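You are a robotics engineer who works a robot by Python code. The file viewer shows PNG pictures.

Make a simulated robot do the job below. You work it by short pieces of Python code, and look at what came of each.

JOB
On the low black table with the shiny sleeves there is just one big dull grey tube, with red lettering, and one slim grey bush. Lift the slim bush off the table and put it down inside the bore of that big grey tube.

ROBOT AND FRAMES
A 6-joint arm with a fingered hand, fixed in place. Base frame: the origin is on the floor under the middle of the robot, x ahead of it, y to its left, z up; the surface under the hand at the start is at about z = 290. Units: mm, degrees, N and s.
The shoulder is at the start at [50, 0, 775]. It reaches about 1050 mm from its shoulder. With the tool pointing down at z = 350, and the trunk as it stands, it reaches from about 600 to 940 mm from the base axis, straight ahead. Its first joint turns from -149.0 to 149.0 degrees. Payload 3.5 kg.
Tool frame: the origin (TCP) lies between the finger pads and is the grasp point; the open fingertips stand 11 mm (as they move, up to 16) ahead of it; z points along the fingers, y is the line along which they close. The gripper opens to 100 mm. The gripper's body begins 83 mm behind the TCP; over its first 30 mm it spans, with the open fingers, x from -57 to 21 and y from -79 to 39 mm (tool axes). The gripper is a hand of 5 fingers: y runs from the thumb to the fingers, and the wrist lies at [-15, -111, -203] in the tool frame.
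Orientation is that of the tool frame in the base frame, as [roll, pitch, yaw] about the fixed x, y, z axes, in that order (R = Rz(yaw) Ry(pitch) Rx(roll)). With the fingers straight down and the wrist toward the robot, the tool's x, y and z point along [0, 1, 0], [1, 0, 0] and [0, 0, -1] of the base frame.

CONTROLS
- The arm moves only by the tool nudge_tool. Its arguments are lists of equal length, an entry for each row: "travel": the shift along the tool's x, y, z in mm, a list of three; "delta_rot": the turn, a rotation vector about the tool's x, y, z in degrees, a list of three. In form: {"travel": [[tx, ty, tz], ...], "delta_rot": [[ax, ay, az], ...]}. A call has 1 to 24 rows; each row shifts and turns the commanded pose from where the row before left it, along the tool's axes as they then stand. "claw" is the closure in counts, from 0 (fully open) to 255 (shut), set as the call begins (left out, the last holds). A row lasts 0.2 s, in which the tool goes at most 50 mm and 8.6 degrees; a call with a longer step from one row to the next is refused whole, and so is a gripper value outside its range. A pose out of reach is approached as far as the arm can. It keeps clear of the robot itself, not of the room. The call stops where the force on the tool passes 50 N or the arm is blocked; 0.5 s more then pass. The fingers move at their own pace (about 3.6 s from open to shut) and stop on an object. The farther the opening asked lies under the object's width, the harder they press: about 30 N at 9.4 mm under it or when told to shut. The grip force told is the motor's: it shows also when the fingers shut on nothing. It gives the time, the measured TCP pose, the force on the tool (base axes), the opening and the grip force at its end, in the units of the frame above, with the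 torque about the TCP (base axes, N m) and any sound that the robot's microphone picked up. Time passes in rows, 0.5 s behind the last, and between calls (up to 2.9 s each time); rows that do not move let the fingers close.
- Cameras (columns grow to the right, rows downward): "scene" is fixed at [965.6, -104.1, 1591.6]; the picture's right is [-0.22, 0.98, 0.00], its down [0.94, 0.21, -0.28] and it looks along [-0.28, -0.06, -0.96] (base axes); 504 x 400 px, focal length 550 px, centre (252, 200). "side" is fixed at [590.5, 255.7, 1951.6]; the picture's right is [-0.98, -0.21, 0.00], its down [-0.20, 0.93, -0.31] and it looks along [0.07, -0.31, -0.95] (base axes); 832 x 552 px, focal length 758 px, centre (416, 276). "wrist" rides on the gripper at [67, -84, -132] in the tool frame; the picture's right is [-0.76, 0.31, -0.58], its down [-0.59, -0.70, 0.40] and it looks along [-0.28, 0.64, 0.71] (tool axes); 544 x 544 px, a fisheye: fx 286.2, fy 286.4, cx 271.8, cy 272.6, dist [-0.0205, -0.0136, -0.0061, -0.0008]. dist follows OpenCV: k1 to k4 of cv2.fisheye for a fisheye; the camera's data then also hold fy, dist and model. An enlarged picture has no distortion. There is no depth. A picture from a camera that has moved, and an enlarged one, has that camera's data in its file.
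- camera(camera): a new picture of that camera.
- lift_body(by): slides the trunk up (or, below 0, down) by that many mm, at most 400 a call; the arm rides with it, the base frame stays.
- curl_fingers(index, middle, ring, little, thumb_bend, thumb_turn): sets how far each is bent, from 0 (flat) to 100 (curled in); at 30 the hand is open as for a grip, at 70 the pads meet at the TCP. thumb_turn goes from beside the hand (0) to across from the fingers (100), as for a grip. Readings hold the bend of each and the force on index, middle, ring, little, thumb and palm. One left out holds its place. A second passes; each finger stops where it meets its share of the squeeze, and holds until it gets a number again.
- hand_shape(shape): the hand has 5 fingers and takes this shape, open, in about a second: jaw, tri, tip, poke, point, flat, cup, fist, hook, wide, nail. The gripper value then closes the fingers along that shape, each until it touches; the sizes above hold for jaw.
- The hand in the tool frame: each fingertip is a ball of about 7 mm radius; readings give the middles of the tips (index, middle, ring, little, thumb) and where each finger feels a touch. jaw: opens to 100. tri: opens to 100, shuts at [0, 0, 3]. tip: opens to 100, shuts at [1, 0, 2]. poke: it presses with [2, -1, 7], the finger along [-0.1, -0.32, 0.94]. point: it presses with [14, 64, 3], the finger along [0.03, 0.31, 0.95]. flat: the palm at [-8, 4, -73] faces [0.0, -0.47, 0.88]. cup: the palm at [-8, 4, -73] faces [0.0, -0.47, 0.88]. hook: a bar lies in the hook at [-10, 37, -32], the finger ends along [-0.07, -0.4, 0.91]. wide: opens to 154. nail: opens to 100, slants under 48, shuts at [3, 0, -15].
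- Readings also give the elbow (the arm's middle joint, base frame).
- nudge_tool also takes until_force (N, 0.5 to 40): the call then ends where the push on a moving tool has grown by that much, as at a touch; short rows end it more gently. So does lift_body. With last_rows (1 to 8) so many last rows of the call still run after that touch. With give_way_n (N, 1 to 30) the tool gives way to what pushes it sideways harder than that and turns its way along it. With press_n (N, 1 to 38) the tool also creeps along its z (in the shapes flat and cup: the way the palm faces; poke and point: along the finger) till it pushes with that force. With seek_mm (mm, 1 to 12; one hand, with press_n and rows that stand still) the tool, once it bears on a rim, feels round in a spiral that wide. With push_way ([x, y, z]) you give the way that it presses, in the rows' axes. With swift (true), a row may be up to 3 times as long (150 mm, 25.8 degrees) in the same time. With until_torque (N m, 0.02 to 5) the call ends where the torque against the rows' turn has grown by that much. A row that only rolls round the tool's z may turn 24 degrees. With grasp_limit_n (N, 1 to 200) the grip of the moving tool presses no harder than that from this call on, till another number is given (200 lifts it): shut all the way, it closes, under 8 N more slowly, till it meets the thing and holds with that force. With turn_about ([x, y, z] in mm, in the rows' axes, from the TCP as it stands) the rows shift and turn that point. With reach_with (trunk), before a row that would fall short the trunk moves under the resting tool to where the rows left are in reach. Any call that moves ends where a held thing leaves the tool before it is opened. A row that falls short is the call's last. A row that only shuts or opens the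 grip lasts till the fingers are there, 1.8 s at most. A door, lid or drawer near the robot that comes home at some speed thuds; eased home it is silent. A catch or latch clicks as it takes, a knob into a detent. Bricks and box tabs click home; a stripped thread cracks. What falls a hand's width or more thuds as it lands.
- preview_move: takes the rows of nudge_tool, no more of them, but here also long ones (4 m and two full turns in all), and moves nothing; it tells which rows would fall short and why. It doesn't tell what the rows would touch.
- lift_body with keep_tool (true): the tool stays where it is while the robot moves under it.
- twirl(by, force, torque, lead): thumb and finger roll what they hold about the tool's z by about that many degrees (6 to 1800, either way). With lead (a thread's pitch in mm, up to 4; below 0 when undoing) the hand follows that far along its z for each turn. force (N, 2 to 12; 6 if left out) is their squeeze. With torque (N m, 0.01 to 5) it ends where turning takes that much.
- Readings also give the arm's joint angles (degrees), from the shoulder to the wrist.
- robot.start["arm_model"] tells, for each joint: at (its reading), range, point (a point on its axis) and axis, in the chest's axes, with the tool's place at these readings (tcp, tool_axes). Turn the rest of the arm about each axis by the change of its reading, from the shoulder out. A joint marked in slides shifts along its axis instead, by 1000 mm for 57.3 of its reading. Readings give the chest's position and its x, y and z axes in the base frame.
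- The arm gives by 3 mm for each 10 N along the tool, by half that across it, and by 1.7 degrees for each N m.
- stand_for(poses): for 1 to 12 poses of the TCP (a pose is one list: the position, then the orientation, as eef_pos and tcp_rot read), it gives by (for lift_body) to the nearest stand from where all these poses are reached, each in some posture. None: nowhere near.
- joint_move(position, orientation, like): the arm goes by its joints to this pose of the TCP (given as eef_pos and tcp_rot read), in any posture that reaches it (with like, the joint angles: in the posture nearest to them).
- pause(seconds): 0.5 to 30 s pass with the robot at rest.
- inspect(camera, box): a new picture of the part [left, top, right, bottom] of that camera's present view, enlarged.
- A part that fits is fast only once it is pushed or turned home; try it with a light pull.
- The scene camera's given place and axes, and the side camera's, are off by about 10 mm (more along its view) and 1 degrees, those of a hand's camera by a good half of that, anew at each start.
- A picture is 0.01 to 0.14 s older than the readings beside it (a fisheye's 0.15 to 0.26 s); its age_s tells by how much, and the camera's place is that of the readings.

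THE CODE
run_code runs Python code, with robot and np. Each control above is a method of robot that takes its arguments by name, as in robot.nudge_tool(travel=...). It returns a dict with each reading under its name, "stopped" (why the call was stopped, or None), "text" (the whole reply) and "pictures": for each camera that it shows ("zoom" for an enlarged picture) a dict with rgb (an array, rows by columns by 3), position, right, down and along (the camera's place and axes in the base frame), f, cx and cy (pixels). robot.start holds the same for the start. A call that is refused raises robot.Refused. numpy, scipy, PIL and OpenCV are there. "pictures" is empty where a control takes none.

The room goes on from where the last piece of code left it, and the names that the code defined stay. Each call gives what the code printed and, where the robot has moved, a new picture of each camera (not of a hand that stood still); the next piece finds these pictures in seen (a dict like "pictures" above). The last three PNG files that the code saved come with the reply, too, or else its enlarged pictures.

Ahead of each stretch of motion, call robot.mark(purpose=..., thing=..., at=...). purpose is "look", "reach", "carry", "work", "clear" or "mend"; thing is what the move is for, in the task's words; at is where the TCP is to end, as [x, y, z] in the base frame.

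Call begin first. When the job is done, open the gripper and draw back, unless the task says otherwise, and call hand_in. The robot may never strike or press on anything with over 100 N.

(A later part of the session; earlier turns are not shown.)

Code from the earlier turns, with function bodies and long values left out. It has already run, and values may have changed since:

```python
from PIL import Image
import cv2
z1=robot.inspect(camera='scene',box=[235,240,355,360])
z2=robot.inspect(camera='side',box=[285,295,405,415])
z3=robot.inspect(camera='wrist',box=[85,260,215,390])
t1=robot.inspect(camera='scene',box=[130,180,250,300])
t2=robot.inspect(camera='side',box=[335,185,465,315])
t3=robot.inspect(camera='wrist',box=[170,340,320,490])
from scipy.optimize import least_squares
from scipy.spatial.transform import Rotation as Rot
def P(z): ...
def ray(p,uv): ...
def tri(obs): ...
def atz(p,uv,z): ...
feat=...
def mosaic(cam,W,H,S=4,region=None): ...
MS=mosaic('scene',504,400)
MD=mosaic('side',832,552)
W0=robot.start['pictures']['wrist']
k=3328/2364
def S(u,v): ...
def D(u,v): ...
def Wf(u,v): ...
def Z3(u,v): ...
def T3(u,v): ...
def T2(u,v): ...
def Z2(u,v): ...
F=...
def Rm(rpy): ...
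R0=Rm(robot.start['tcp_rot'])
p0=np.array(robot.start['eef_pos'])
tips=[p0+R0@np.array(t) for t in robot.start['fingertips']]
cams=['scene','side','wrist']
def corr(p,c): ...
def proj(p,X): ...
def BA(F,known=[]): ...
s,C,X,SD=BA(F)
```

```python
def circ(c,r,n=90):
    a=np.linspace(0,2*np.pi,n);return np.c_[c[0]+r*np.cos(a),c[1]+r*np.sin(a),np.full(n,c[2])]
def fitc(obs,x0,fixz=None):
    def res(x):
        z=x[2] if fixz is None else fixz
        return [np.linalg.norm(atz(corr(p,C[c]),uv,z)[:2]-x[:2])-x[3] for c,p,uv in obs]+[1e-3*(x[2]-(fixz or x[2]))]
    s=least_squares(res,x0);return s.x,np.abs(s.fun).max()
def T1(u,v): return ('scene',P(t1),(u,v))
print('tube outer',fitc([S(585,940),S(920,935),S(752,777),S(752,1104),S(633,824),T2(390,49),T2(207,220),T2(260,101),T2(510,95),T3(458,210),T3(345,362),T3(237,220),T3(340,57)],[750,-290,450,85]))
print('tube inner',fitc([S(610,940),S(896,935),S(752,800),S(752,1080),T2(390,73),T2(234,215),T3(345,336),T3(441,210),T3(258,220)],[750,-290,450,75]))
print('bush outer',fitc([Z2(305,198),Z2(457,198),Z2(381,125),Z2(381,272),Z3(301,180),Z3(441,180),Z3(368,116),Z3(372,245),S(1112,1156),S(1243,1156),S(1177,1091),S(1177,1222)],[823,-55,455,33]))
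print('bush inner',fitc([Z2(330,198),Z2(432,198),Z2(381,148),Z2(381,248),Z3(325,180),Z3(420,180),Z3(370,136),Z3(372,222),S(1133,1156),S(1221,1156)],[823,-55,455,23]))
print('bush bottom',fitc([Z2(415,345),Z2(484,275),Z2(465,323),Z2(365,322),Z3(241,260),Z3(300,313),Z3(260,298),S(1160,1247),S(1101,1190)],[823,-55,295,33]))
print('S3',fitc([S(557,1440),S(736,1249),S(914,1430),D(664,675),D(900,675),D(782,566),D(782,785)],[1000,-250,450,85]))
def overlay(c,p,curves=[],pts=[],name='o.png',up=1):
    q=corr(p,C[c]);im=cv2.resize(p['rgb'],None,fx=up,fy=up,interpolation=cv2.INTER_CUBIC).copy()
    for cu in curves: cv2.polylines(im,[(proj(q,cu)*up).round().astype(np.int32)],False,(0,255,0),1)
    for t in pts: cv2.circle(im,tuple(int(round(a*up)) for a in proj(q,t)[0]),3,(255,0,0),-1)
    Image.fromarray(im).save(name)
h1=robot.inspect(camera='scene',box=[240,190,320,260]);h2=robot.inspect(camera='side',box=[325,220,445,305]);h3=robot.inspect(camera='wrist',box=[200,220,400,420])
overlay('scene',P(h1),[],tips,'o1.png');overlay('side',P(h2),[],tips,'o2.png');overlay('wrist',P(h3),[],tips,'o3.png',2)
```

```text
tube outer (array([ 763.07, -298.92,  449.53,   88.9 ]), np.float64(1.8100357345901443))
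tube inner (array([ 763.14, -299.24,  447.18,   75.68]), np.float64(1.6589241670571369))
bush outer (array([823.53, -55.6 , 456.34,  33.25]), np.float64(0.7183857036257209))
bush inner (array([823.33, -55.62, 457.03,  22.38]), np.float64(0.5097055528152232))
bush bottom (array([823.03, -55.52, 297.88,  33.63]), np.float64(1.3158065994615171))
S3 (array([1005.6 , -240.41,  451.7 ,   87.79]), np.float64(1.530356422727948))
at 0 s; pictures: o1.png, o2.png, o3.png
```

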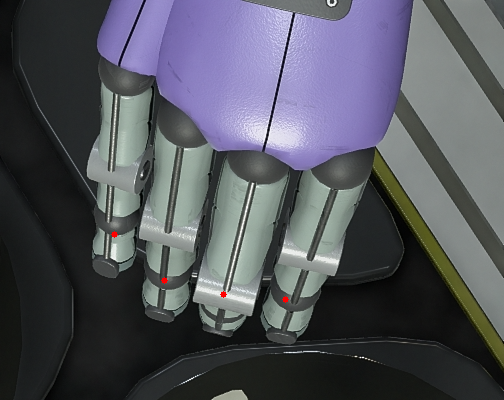

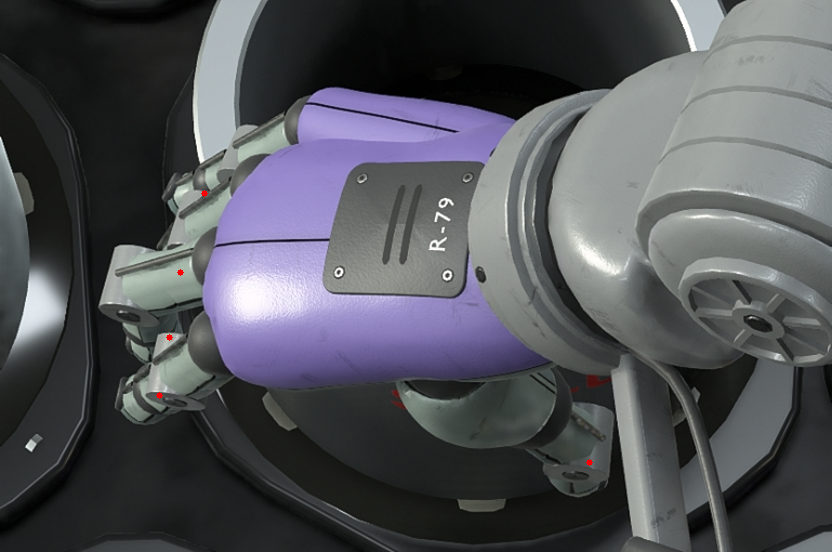

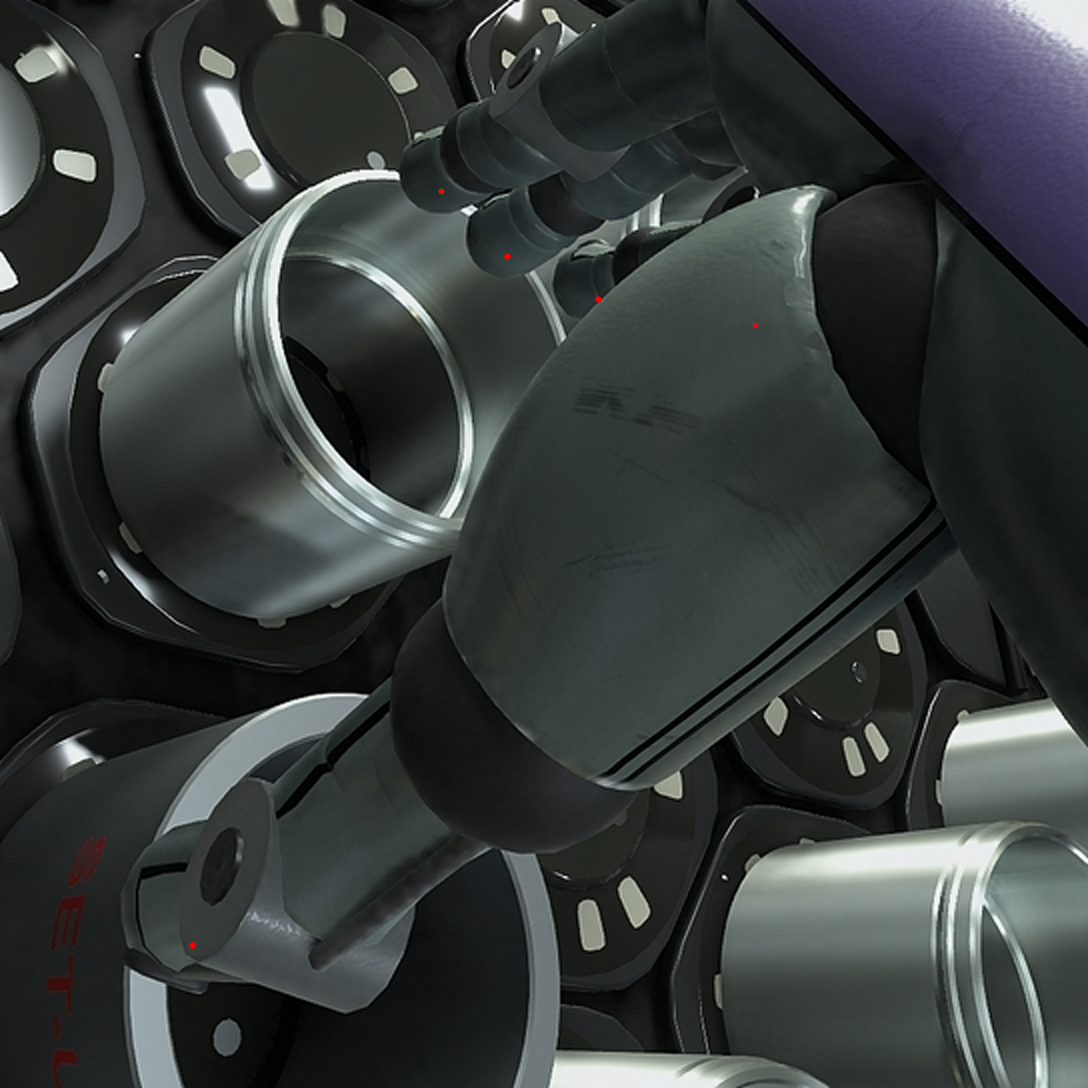

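```python
known=[(tips[0],('scene',P(h1),(283,322)),1.5),(tips[1],('scene',P(h1),(220,316)),1.5),(tips[2],('scene',P(h1),(162,302)),1.5),(tips[3],('scene',P(h1),(110,256)),1.5),
(tips[0],('side',P(h2),(138,403)),1.5),(tips[1],('side',P(h2),(147,343)),1.5),(tips[4],('side',P(h2),(570,472)),2.5),
(tips[0],('wrist',P(h3),(216,88.5)),1.5),(tips[1],('wrist',P(h3),(249,121.5)),1.5),(tips[2],('wrist',P(h3),(293.5,142.5)),1.5),(tips[4],('wrist',P(h3),(90,455)),2.5)]
s,C,X,SD=BA(F,known)
print(s.cost,np.abs(s.fun).max(),s.x[18:20]);print(C);print(X['top'],SD['top'])
print('tube outer',fitc([S(585,940),S(920,935),S(752,777),S(752,1104),S(633,824),T2(390,49),T2(207,220),T2(260,101),T2(510,95),T3(458,210),T3(345,362),T3(237,220),T3(340,57)],[750,-290,450,85]))
print('tube inner',fitc([S(610,940),S(896,935),S(752,800),S(752,1080),T2(390,73),T2(234,215),T3(345,336),T3(441,210),T3(258,220)],[750,-290,450,75]))
print('bush outer',fitc([Z2(305,198),Z2(457,198),Z2(381,125),Z2(381,272),Z3(301,180),Z3(441,180),Z3(368,116),Z3(372,245),S(1112,1156),S(1243,1156),S(1177,1091),S(1177,1222)],[823,-55,455,33]))
print('bush inner',fitc([Z2(330,198),Z2(432,198),Z2(381,148),Z2(381,248),Z3(325,180),Z3(420,180),Z3(370,136),Z3(372,222),S(1133,1156),S(1221,1156)],[823,-55,455,23]))
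print('bush bottom',fitc([Z2(415,345),Z2(484,275),Z2(465,323),Z2(365,322),Z3(241,260),Z3(300,313),Z3(260,298),S(1160,1247),S(1101,1190)],[823,-55,295,33]))
for n in ['s1','s2','s3','s4']: print(n,R0.T@(X[n]-p0))
# finger joints in tool frame
def tt(*obs): 
    Xx,e=tri([(corr(p,C[c]),uv) for c,p,uv in obs]);return R0.T@(Xx-p0),e
print('idx knuckle',tt(('scene',P(h1),(340,160)),('side',P(h2),(220,345))))
print('mid knuckle',tt(('scene',P(h1),(247,160)),('side',P(h2),(224,258))))
print('little knuckle',tt(('scene',P(h1),(126,68)),('side',P(h2),(312,120))))
print('mid pip',tt(('scene',P(h1),(224,288)),('side',P(h2),(130,282))))
print('idx pip side',tt(('wrist',P(h3),(262,33)),('side',P(h2),(174,402))))
print('thumb ip side',tt(('wrist',P(h3),(111,433)),('side',P(h2),(572,477))))
print('thumb mcp',tt(('wrist',P(h3),(268,360)),('side',P(h2),(532,408))))
```

```text
25.325615158599224 2.537488439170244 [299.72 293.74]
{'scene': array([ 2.13,  1.59,  0.76, -0.47, -0.73, -1.09]), 'side': array([ 0.14,  3.55,  0.45, -0.18,  0.03, -0.12]), 'wrist': array([  2.66,   4.74, -12.8 ,  -0.16,   0.02,   0.76])}
[817.81 -57.09 459.12] [1.17 1.15 2.29]
tube outer (array([ 757.65, -299.93,  453.95,   88.71]), np.float64(1.8418451851012918))
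tube inner (array([ 757.71, -300.25,  451.59,   75.49]), np.float64(1.6086744766947447))
bush outer (array([817.91, -57.15, 460.78,  33.14]), np.float64(0.6810066314900567))
bush inner (array([817.76, -57.17, 461.37,  22.31]), np.float64(0.48898203046237754))
bush bottom (array([817.3 , -57.3 , 302.39,  33.59]), np.float64(1.3165773353394385))
s1 [ -24.85  -28.81 -131.2 ]
s2 [  -0.79  -29.51 -129.41]
s3 [ -24.88   -2.71 -115.56]
s4 [  -0.67   -2.66 -115.49]
idx knuckle (array([ 10.74,  26.39, -76.83]), [0.2, 0.2])
mid knuckle (array([-12.44,  31.24, -73.58]), [0.2, 0.2])
little knuckle (array([-48.26,  17.23, -83.89]), [0.3, 0.3])
mid pip (array([-11.36,  58.25, -41.17]), [0.2, 0.2])
idx pip side (array([ 16.96,  39.81, -40.28]), [0.1, 0.1])
thumb ip side (array([ 10.65, -60.97, -25.86]), [0.1, 0.1])
thumb mcp (array([  5.55, -49.88, -60.1 ]), [0.2, 0.2])
at 0 s; pictures: none, as the robot has not moved
```

```python
Rg=Rm([180,0,90])
def rows_for(pts,Rc,pc):
    pts=np.vstack([pc,pts]);tr=(np.diff(pts,axis=0)@Rc)
    return tr.round(3).tolist(),[[0,0,0]]*len(tr)
def ease(curve,n):
    curve=np.asarray(curve,float)
    L=np.r_[0,np.cumsum(np.linalg.norm(np.diff(curve,axis=0),axis=1))]
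    t=np.arange(1,n+1)/n;sv=(1-np.cos(np.pi*t))/2*L[-1]
    return np.c_[[np.interp(sv,L,curve[:,i]) for i in range(3)]].T
def bez(cp,n=200):
    cp=np.array(cp,float);t=np.linspace(0,1,n)[:,None,None];q=np.repeat(cp[None],n,0)
    while q.shape[1]>1: q=q[:,:-1]*(1-t)+q[:,1:]*t
    return q[:,0]
hover=np.array([818,-50.5,490.])
tr,dr=rows_for([hover,[818,-50.5,432],[818,-50.5,630],[758,-293,630],[758,-293,430]],R0,p0)
pv=robot.preview_move(travel=tr,delta_rot=dr);print(pv['text'])
pts=ease(bez([p0,[818,-50.5,620],hover]),11)
tr,dr=rows_for(pts,R0,p0);print(np.linalg.norm(tr,axis=1))
print(robot.preview_move(travel=tr,delta_rot=dr)['text'])
```

```text
every row is in reach
fingertips at the last pose, as now bent (base frame): [[813.0, -287.0, 429.0], [815.0, -304.0, 425.0], [815.0, -321.0, 429.0], [811.0, -336.0, 450.0], [700.0, -293.0, 426.0]]
[ 5.4  15.75 24.83 31.9  36.38 37.91 36.37 31.89 24.83 15.75  5.4 ]
every row is in reach
fingertips at the last pose, as now bent (base frame): [[873.0, -44.0, 489.0], [875.0, -61.0, 485.0], [875.0, -78.0, 489.0], [871.0, -93.0, 510.0], [760.0, -50.0, 486.0]]
at 0 s; pictures: scene, wrist, side
```

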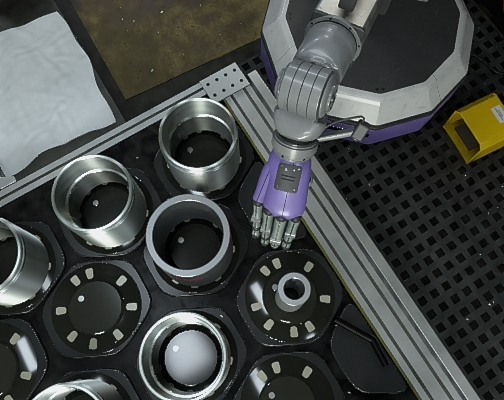

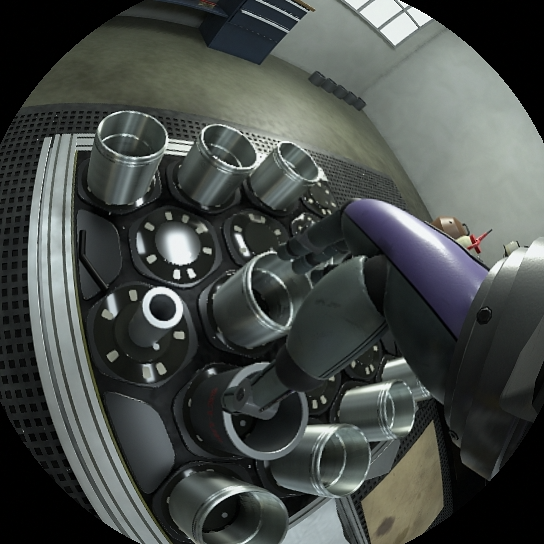

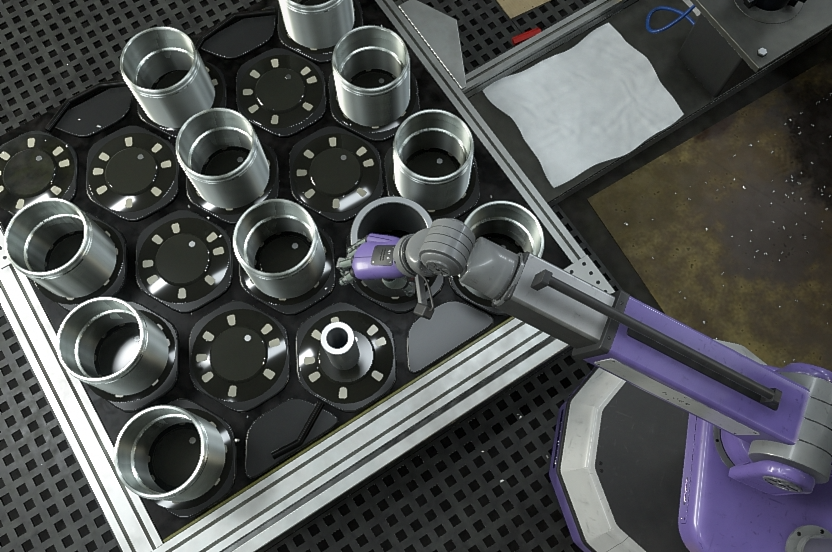

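```python
robot.mark(purpose='reach',thing='slim grey bush',at=[818,-50.5,432])
r1=robot.nudge_tool(travel=tr,delta_rot=dr,claw=30)
print(r1['text'])
a1=robot.inspect(camera='wrist',box=[150,220,370,440]);a2=robot.inspect(camera='side',box=[280,280,420,400]);a3=robot.inspect(camera='scene',box=[235,240,355,360])
def tipsw(r): return [np.array(r['eef_pos'])+Rm(r['tcp_rot'])@np.array(t) for t in r['fingertips']]
cu=[circ([817.8,-57.1,460],33.1),circ([817.8,-57.1,460],22.3)]
overlay('wrist',P(a1),cu,tipsw(r1),'o1.png',2);overlay('side',P(a2),cu,tipsw(r1),'o2.png');overlay('scene',P(a3),cu,tipsw(r1),'o3.png',2)
```

```text
time: 2.6
eef_pos: [816.6, -51.4, 490.7]
tcp_rot: [-179.9, 0.0, 89.9]
wrist_force: [0.4, 0.8, 0.1]
ft_torque: [0.02, 0.0, -0.03]
gripper_width: 89.1
grasp_force: 0.1
shape: jaw
bend: [34.0, 35.0, 34.0, 35.0, 34.0, 98.0]
finger forces: [0.0, 0.0, 0.0, 0.1, 0.1, 0.0]
fingertips: [[5.7, 51.1, 1.6], [-10.9, 50.8, 3.7], [-26.8, 51.8, 1.0], [-42.7, 50.7, -19.0], [0.1, -52.1, 3.3]]
joint angles: [5.7, 82.3, 0.0, 10.6, 4.8, -45.6, -7.9]
elbow: [605.3, -52.2, 698.5]
joints allow a turn about the tool's z of: [120.0, -90.0]
trunk travel left (down, up): [-270.0, 440.0]
chest position: [0.8, 0.7, 783.5]
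chest axes: [[1.0, 0.0, -0.001], [0.0, 1.0, -0.0005], [0.001, 0.0005, 1.0]]
at 3 s; pictures: scene, wrist, side, o1.png, o2.png, o3.png
```

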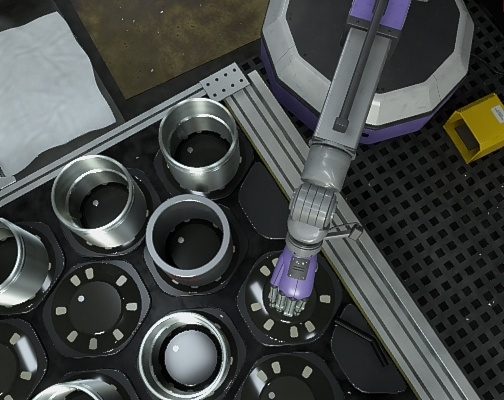

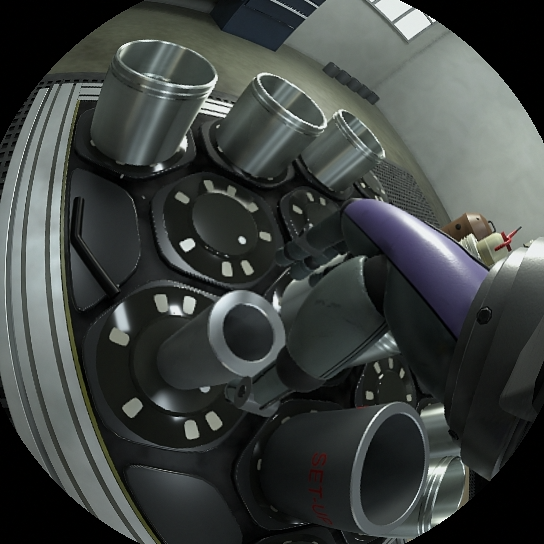

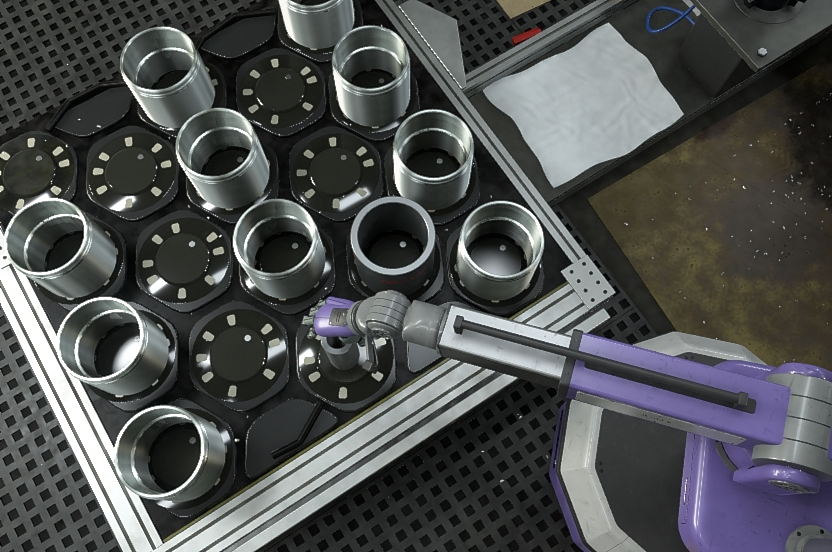

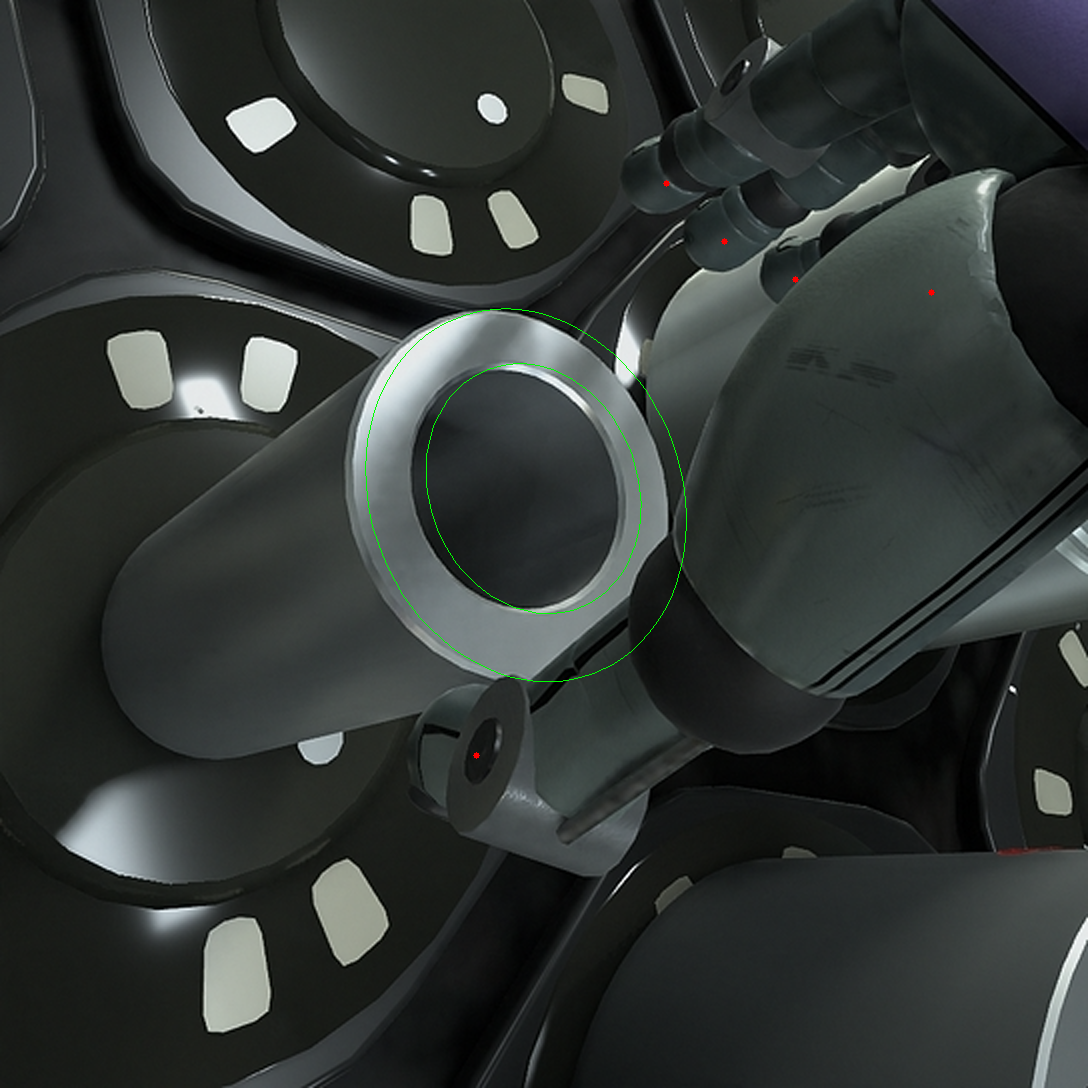

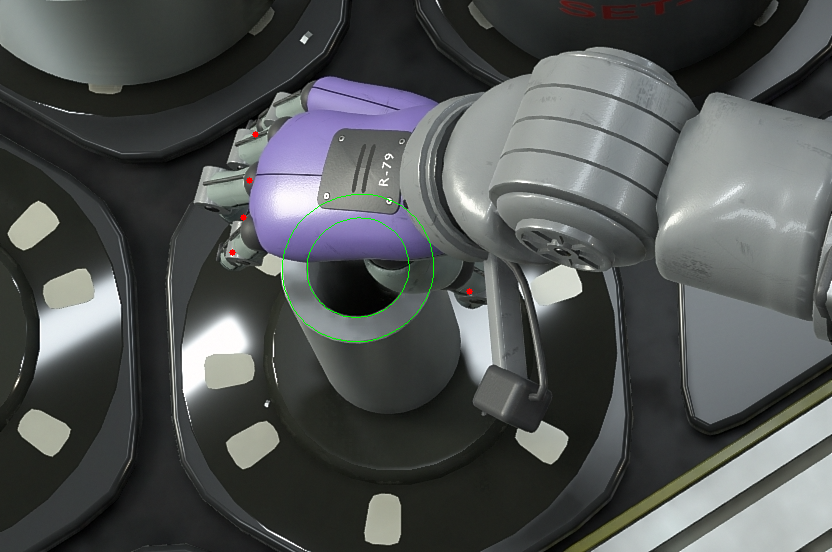

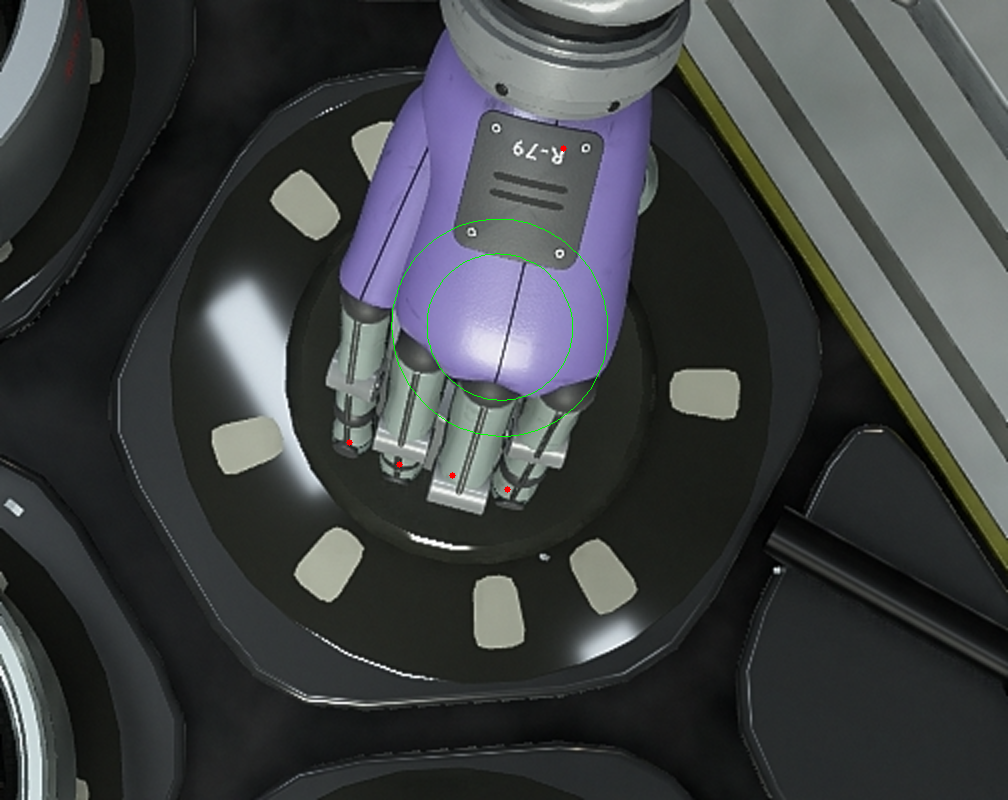

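```python
def A1(u,v): return ('wrist',P(a1),(u/2,v/2))
F2={k_:list(v) for k_,v in F.items()}
for n,uv in {'d_N2':(492,108),'p2H':(262,124),'p2A':(432,225),'p2B':(513,219),'p2C':(585,93),'pbF':(141,369),'pbE':(269,374),'pbA':(237,975),'pbB':(350,911),'top':(517,488)}.items(): F2[n].append(A1(*uv))
tp=tipsw(r1)
known2=known+[(tp[0],A1(656,175),1.5),(tp[1],A1(718,233),1.5),(tp[0],('side',P(a2),(233,256)),1.5),(tp[0],('scene',P(a3),(256,245)),1.5),(tp[3],('scene',P(a3),(175.5,219)),1.5)]
s,C,X,SD=BA(F2,known2)
print(s.cost,np.abs(s.fun).max(),s.x[18:20]);print(C);print(X['top'],SD['top'])
tube_o=[S(585,940),S(920,935),S(752,777),S(752,1104),S(633,824),T2(390,49),T2(207,220),T2(260,101),T2(510,95),T3(458,210),T3(345,362),T3(237,220),T3(340,57)]
print('tube outer',fitc(tube_o,[750,-290,450,85]))
print('bush outer',fitc([Z2(305,198),Z2(457,198),Z2(381,125),Z2(381,272),Z3(301,180),Z3(441,180),Z3(368,116),Z3(372,245),S(1112,1156),S(1243,1156),S(1177,1091),S(1177,1222),A1(346,470),A1(490,310),A1(668,515),A1(430,650)],[823,-55,455,33]))
print('bush bottom',fitc([Z2(415,345),Z2(484,275),Z2(465,323),Z2(365,322),Z3(241,260),Z3(300,313),Z3(260,298),S(1160,1247),S(1101,1190),A1(102,640),A1(215,758),A1(140,727)],[823,-55,295,33]))
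b1=robot.inspect(camera='side',box=[335,185,465,315]);b2=robot.inspect(camera='wrist',box=[240,370,440,544])
```

```text
35.312259736611765 2.5660252712165827 [292.9  286.51]
{'scene': array([ 2.98,  3.65, -8.42, -0.3 , -0.83, -1.15]), 'side': array([ -1.64,   4.87, -13.32,  -0.11,   0.17,  -0.27]), 'wrist': array([  3.97,   4.86, -15.32,  -0.29,  -0.15,   0.62])}
[817.4  -57.39 453.7 ] [0.81 0.77 1.54]
tube outer (array([ 756.75, -302.99,  450.92,   89.64]), np.float64(1.7429818260196441))
bush outer (array([817.53, -57.33, 455.27,  33.7 ]), np.float64(1.2347114911678716))
bush bottom (array([816.51, -57.82, 294.8 ,  33.9 ]), np.float64(1.1957111781123402))
at 3 s; pictures: 053_zoom.png, 054_zoom.png
```

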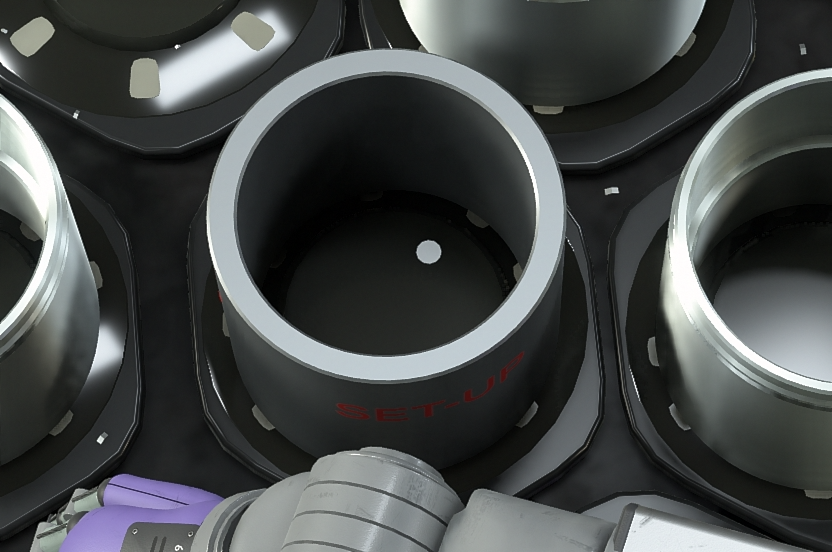

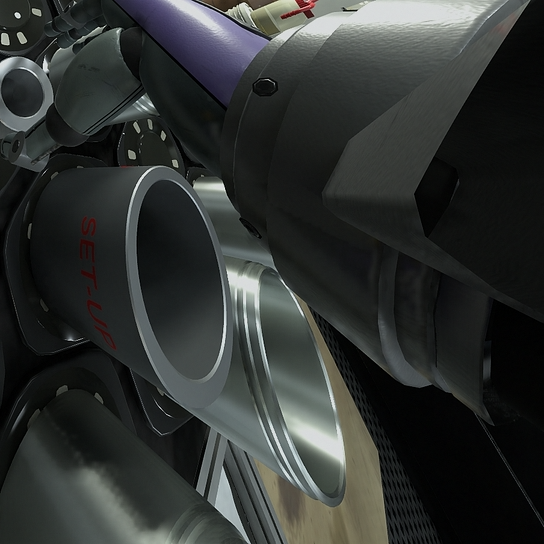

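```python
def cur(r): return np.array(r['eef_pos']),Rm(r['tcp_rot'])
pc,Rc=cur(r1)
g=np.array([817.4,-50.8,429.])
robot.mark(purpose='reach',thing='slim grey bush',at=g.tolist())
tr,dr=rows_for(ease([pc,g],5),Rc,pc)
r2=robot.nudge_tool(travel=tr,delta_rot=dr)
print(r2['text'])
if r2['stopped'] is None and max(r2['finger forces'])<1.0:
    r3=robot.nudge_tool(travel=[[0,0,0]],delta_rot=[[0,0,0]],claw=255)
    print(r3['text'])
    a1=robot.inspect(camera='wrist',box=[150,220,370,440]);a2=robot.inspect(camera='side',box=[280,280,420,400]);a3=robot.inspect(camera='scene',box=[235,240,355,360])
```

```text
time: 4.0
eef_pos: [819.0, -50.2, 429.0]
tcp_rot: [-179.9, 0.0, 89.9]
wrist_force: [0.3, -0.2, -0.1]
ft_torque: [0.01, -0.01, 0.01]
gripper_width: 89.1
grasp_force: 0.0
shape: jaw
bend: [34.0, 35.0, 34.0, 35.0, 34.0, 98.0]
finger forces: [0.0, 0.0, 0.0, 0.0, 0.0, 0.1]
fingertips: [[5.7, 51.1, 1.6], [-10.9, 50.8, 3.7], [-26.8, 51.8, 1.0], [-42.7, 50.7, -19.0], [0.1, -52.1, 3.3]]
joint angles: [5.7, 77.2, 0.0, 11.3, 5.3, -40.5, -8.6]
elbow: [611.3, -53.9, 645.6]
joints allow a turn about the tool's z of: [110.0, -90.0]
trunk travel left (down, up): [-270.0, 440.0]
chest position: [0.8, 0.7, 783.5]
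chest axes: [[1.0, 0.0, -0.001], [0.0, 1.0, -0.0005], [0.001, 0.0005, 1.0]]
time: 6.8
eef_pos: [818.6, -49.9, 429.3]
tcp_rot: [-179.3, 0.2, 90.0]
wrist_force: [-0.4, 1.8, 1.2]
mean force: [0.78, 0.24, 0.23]
ft_torque: [-0.03, 0.32, -0.09]
gripper_width: 57.5
grasp_force: 30.0
shape: jaw
bend: [46.0, 45.0, 50.0, 50.0, 50.0, 99.0]
finger forces: [17.1, 8.9, 1.4, 0.1, 26.8, 0.1]
fingertips: [[5.4, 35.6, 4.5], [-12.4, 37.7, 3.8], [-27.6, 32.3, 0.4], [-43.8, 34.4, -12.7], [0.7, -34.8, 2.8]]
touch: [[5.1, 30.6, -18.7], [-10.0, 33.5, 4.4], [-26.3, 27.1, -0.4], -, [-0.2, -30.7, 3.0]]
joint angles: [5.6, 77.3, 0.0, 11.4, 5.0, -41.2, -8.3]
elbow: [612.1, -55.6, 649.6]
joints allow a turn about the tool's z of: [110.0, -90.0]
trunk travel left (down, up): [-270.0, 440.0]
chest position: [0.7, 0.7, 783.5]
chest axes: [[1.0, 0.0, -0.001], [0.0, 1.0, -0.0006], [0.001, 0.0006, 1.0]]
at 7 s; pictures: scene, wrist, side, 057_zoom.png, 058_zoom.png, 059_zoom.png
```

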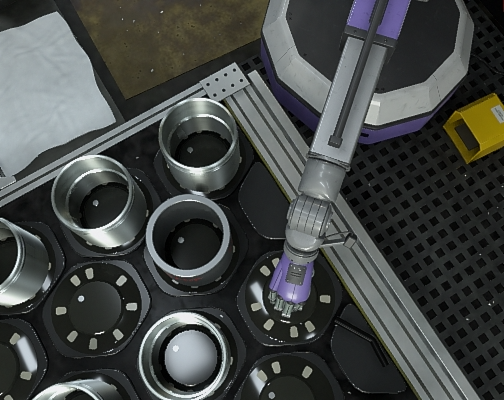

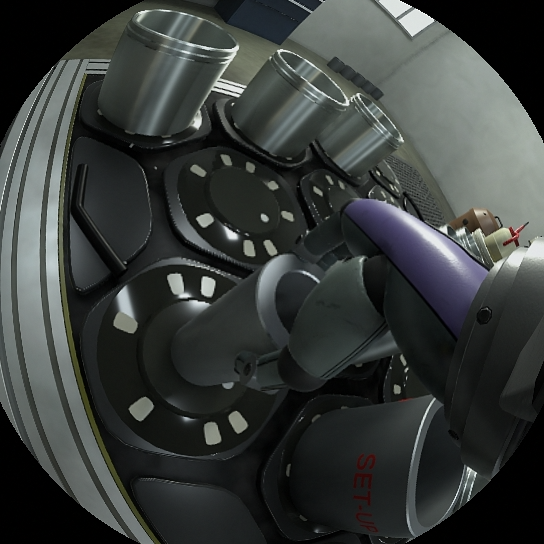

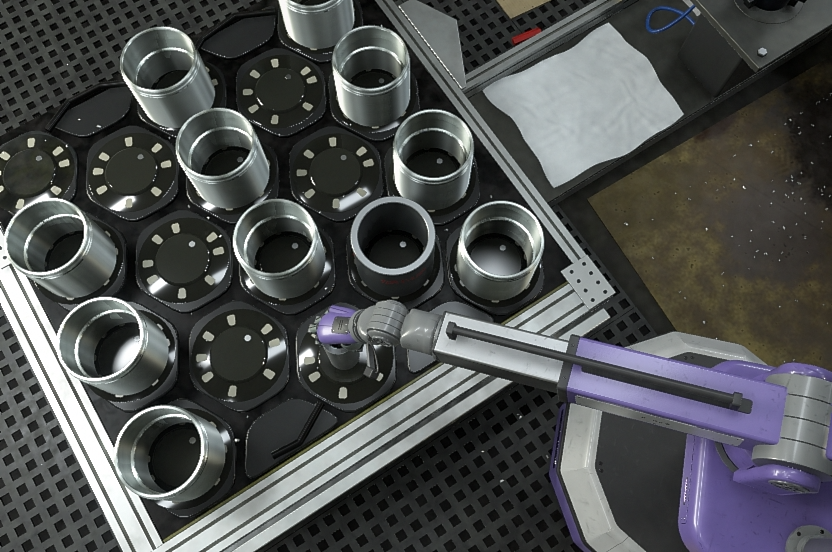

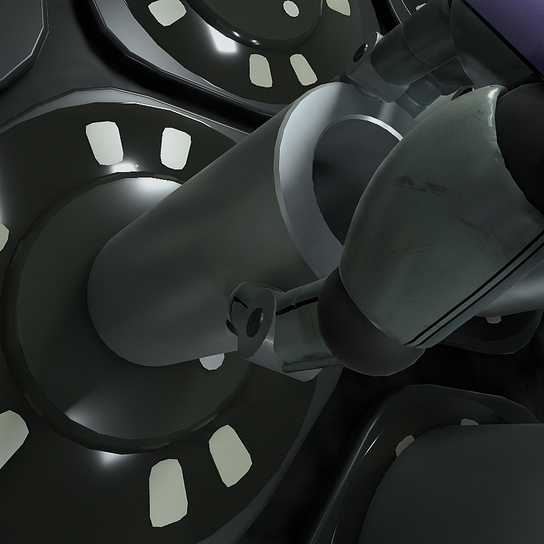

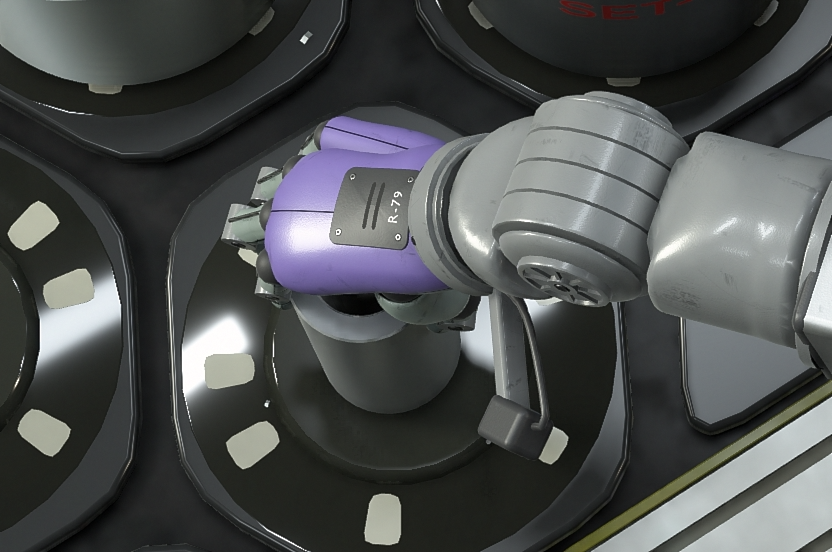

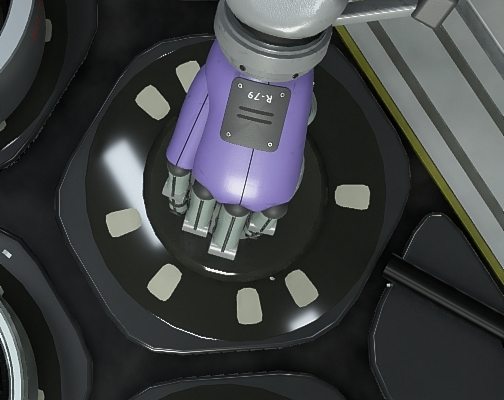

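```python
robot.mark(purpose='carry',thing='slim grey bush',at=[757,-295,429])
tr=[[0,0,-d] for d in (2,4,6,8,8,6)]
r4=robot.nudge_tool(travel=tr,delta_rot=[[0,0,0]]*len(tr))
print(r4['text'])
c1=robot.inspect(camera='wrist',box=[150,220,370,440]);c2=robot.inspect(camera='side',box=[280,280,420,400])
```

```text
time: 8.5
eef_pos: [818.2, -50.7, 461.5]
tcp_rot: [-179.8, 0.1, 90.0]
wrist_force: [-1.2, 0.3, -8.3]
ft_torque: [0.04, 0.05, -0.03]
gripper_width: 54.8
grasp_force: 29.8
shape: jaw
bend: [47.0, 44.0, 49.0, 50.0, 53.0, 100.0]
finger forces: [12.0, 9.4, 4.2, 0.0, 24.8, 0.0]
fingertips: [[5.3, 35.4, 4.1], [-12.0, 38.8, 4.2], [-28.4, 33.9, 0.0], [-43.8, 34.4, -12.7], [0.3, -32.9, 3.2]]
touch: [[3.8, 29.6, -13.9], [-9.7, 34.6, 4.0], [-27.4, 28.6, 1.2], -, [-1.0, -27.9, 2.2]]
joint angles: [5.7, 79.9, 0.0, 10.9, 5.1, -43.2, -8.2]
elbow: [608.9, -58.0, 674.6]
joints allow a turn about the tool's z of: [110.0, -90.0]
trunk travel left (down, up): [-270.0, 440.0]
chest position: [1.7, -0.2, 782.4]
chest axes: [[1.0, 0.0, -0.0018], [0.0, 1.0, -0.0004], [0.0018, 0.0004, 1.0]]
at 9 s; pictures: scene, wrist, side, 062_zoom.png, 063_zoom.png
```

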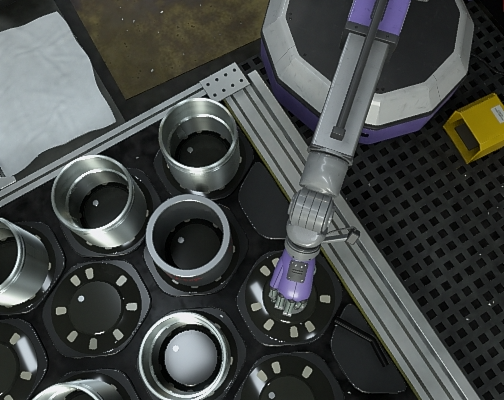

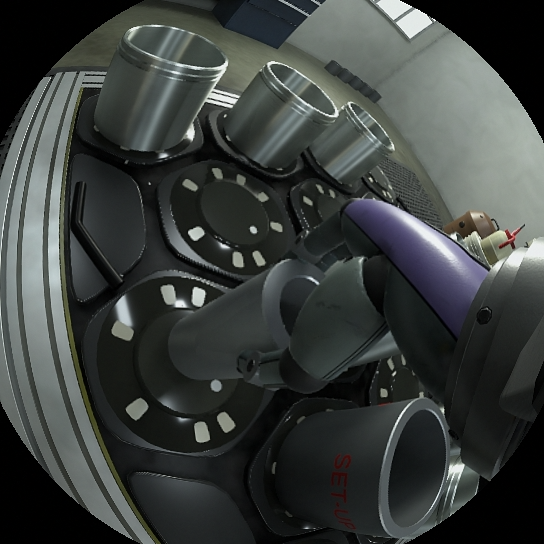

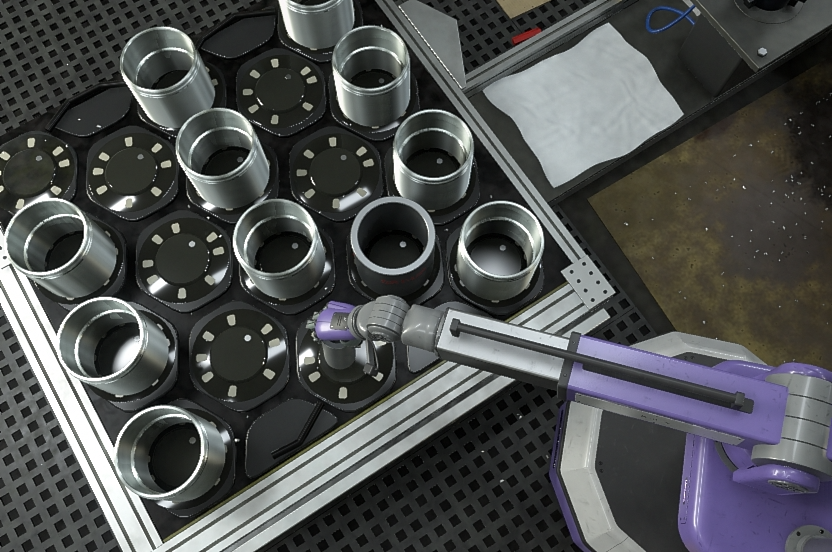

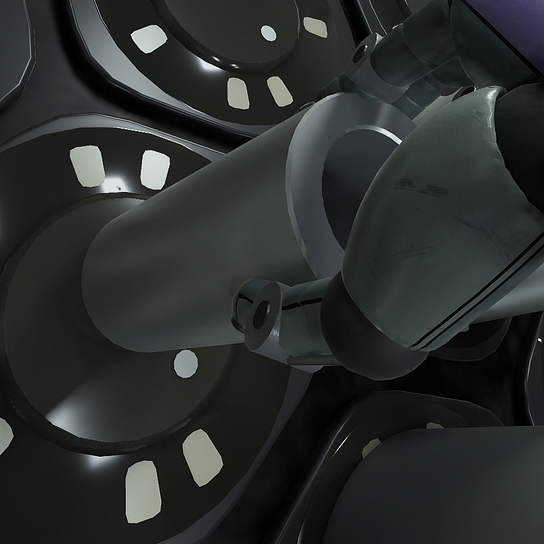

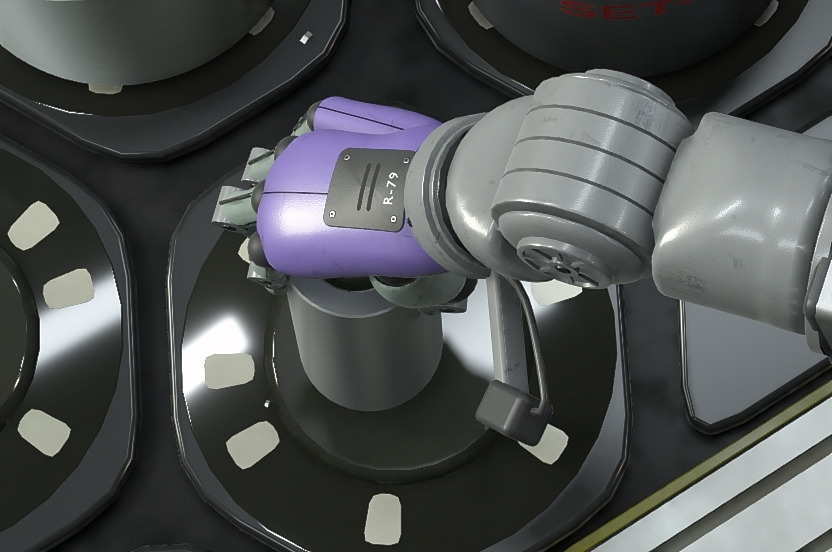

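```python
def fitcyl(top,bot,x0,L=160,r=33.7,topin=[]):
    def res(x):
        c=x[:3];ax=np.array([x[3],x[4],-1.]);ax/=np.linalg.norm(ax);out=[]
        for obs,cc,rr in ((top,c,r),(bot,c+ax*L,r),(topin,c,22.6)):
            for cam,p,uv in obs:
                o,d=ray(corr(p,C[cam]),uv);Xx=o+d*((cc-o)@ax)/(d@ax);out.append(np.linalg.norm(Xx-cc)-rr)
        return out
    s=least_squares(res,x0);ax=np.array([s.x[3],s.x[4],-1.]);ax/=np.linalg.norm(ax)
    return s.x[:3],ax,np.abs(s.fun).max()
def O(c,z,l): return [(c,P(z),uv) for uv in l]
ct,ax,e=fitcyl(O('wrist',c1,[(286,180),(296,238),(318,277),(300,118),(340,92),(390,105)])+O('side',c2,[(357,318),(310,304),(290,283)]),
 O('wrist',c1,[(81,280),(90,245),(97,328),(135,351),(112,220)])+O('side',c2,[(372,411),(330,397),(420,391),(442,345)]),[817,-57,487,0,0])
pc,Rc=cur(r4)
print(ct,np.degrees(ax[:2]),e,'bottom',ct+160*ax,'tool',Rc.T@(ct-pc),np.degrees(Rc.T@ax))
ct0,ax0,e0=fitcyl(O('wrist',a1,[(274,170),(287,232),(317,275),(290,108),(330,82)])+O('side',a2,[(357,342),(310,324)]),
 O('wrist',a1,[(86,295),(97,257),(103,343),(145,366)])+O('side',a2,[(390,413),(345,396),(440,392),(461,345)]),[817,-57,455,0,0])
p3,R3=cur(r3)
print(ct0,np.degrees(ax0[:2]),e0,'bottom',ct0+160*ax0,'tool',R3.T@(ct0-p3),np.degrees(R3.T@ax0))
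print('tube',fitc(tube_o+O('side',b1,[(565,215),(385,383),(260,336),(510,338)])+O('wrist',b2,[(125,240),(160,165),(233,320),(195,407),(145,350)]),[750,-290,450,85]))
```

```text
[816.1  -60.93 491.81] [2.05 3.52] 1.9305660299464407 bottom [821.81 -51.12 332.21] tool [-10.29  -2.21 -30.28] [ 3.61  2.24 57.14]
[814.19 -56.14 464.91] [ 0.38 -0.14] 0.8997990315847133 bottom [815.24 -56.52 304.91] tool [ -6.36  -4.85 -35.53] [ 0.06  1.08 57.29]
tube (array([ 757.03, -303.43,  448.02,   90.41]), np.float64(2.1052001513290293))
at 9 s; pictures: none, as the robot has not moved
```

```python
def cylcurves(ct,ax,L=160,r=33.7):
    u=np.cross(ax,[0,1,0]);u/=np.linalg.norm(u);v=np.cross(ax,u);a=np.linspace(0,2*np.pi,120)[:,None]
    ring=np.cos(a)*u+np.sin(a)*v
    return [ct+r*ring,ct+22.6*ring,ct+L*ax+r*ring]
def bright(p,g=0.6):
    q=dict(p);q['rgb']=(255*(p['rgb']/255.)**g).astype(np.uint8);return q
overlay('wrist',bright(P(a1)),cylcurves(np.array([817.4,-57.4,455]),np.array([0,0,-1.])),[],'o1.png',2)
overlay('wrist',bright(P(c1)),cylcurves(ct,ax),[],'o2.png',2)
overlay('side',bright(P(c2)),cylcurves(ct,ax),[],'o3.png',2)
```

```text
at 9 s; pictures: o1.png, o2.png, o3.png
```

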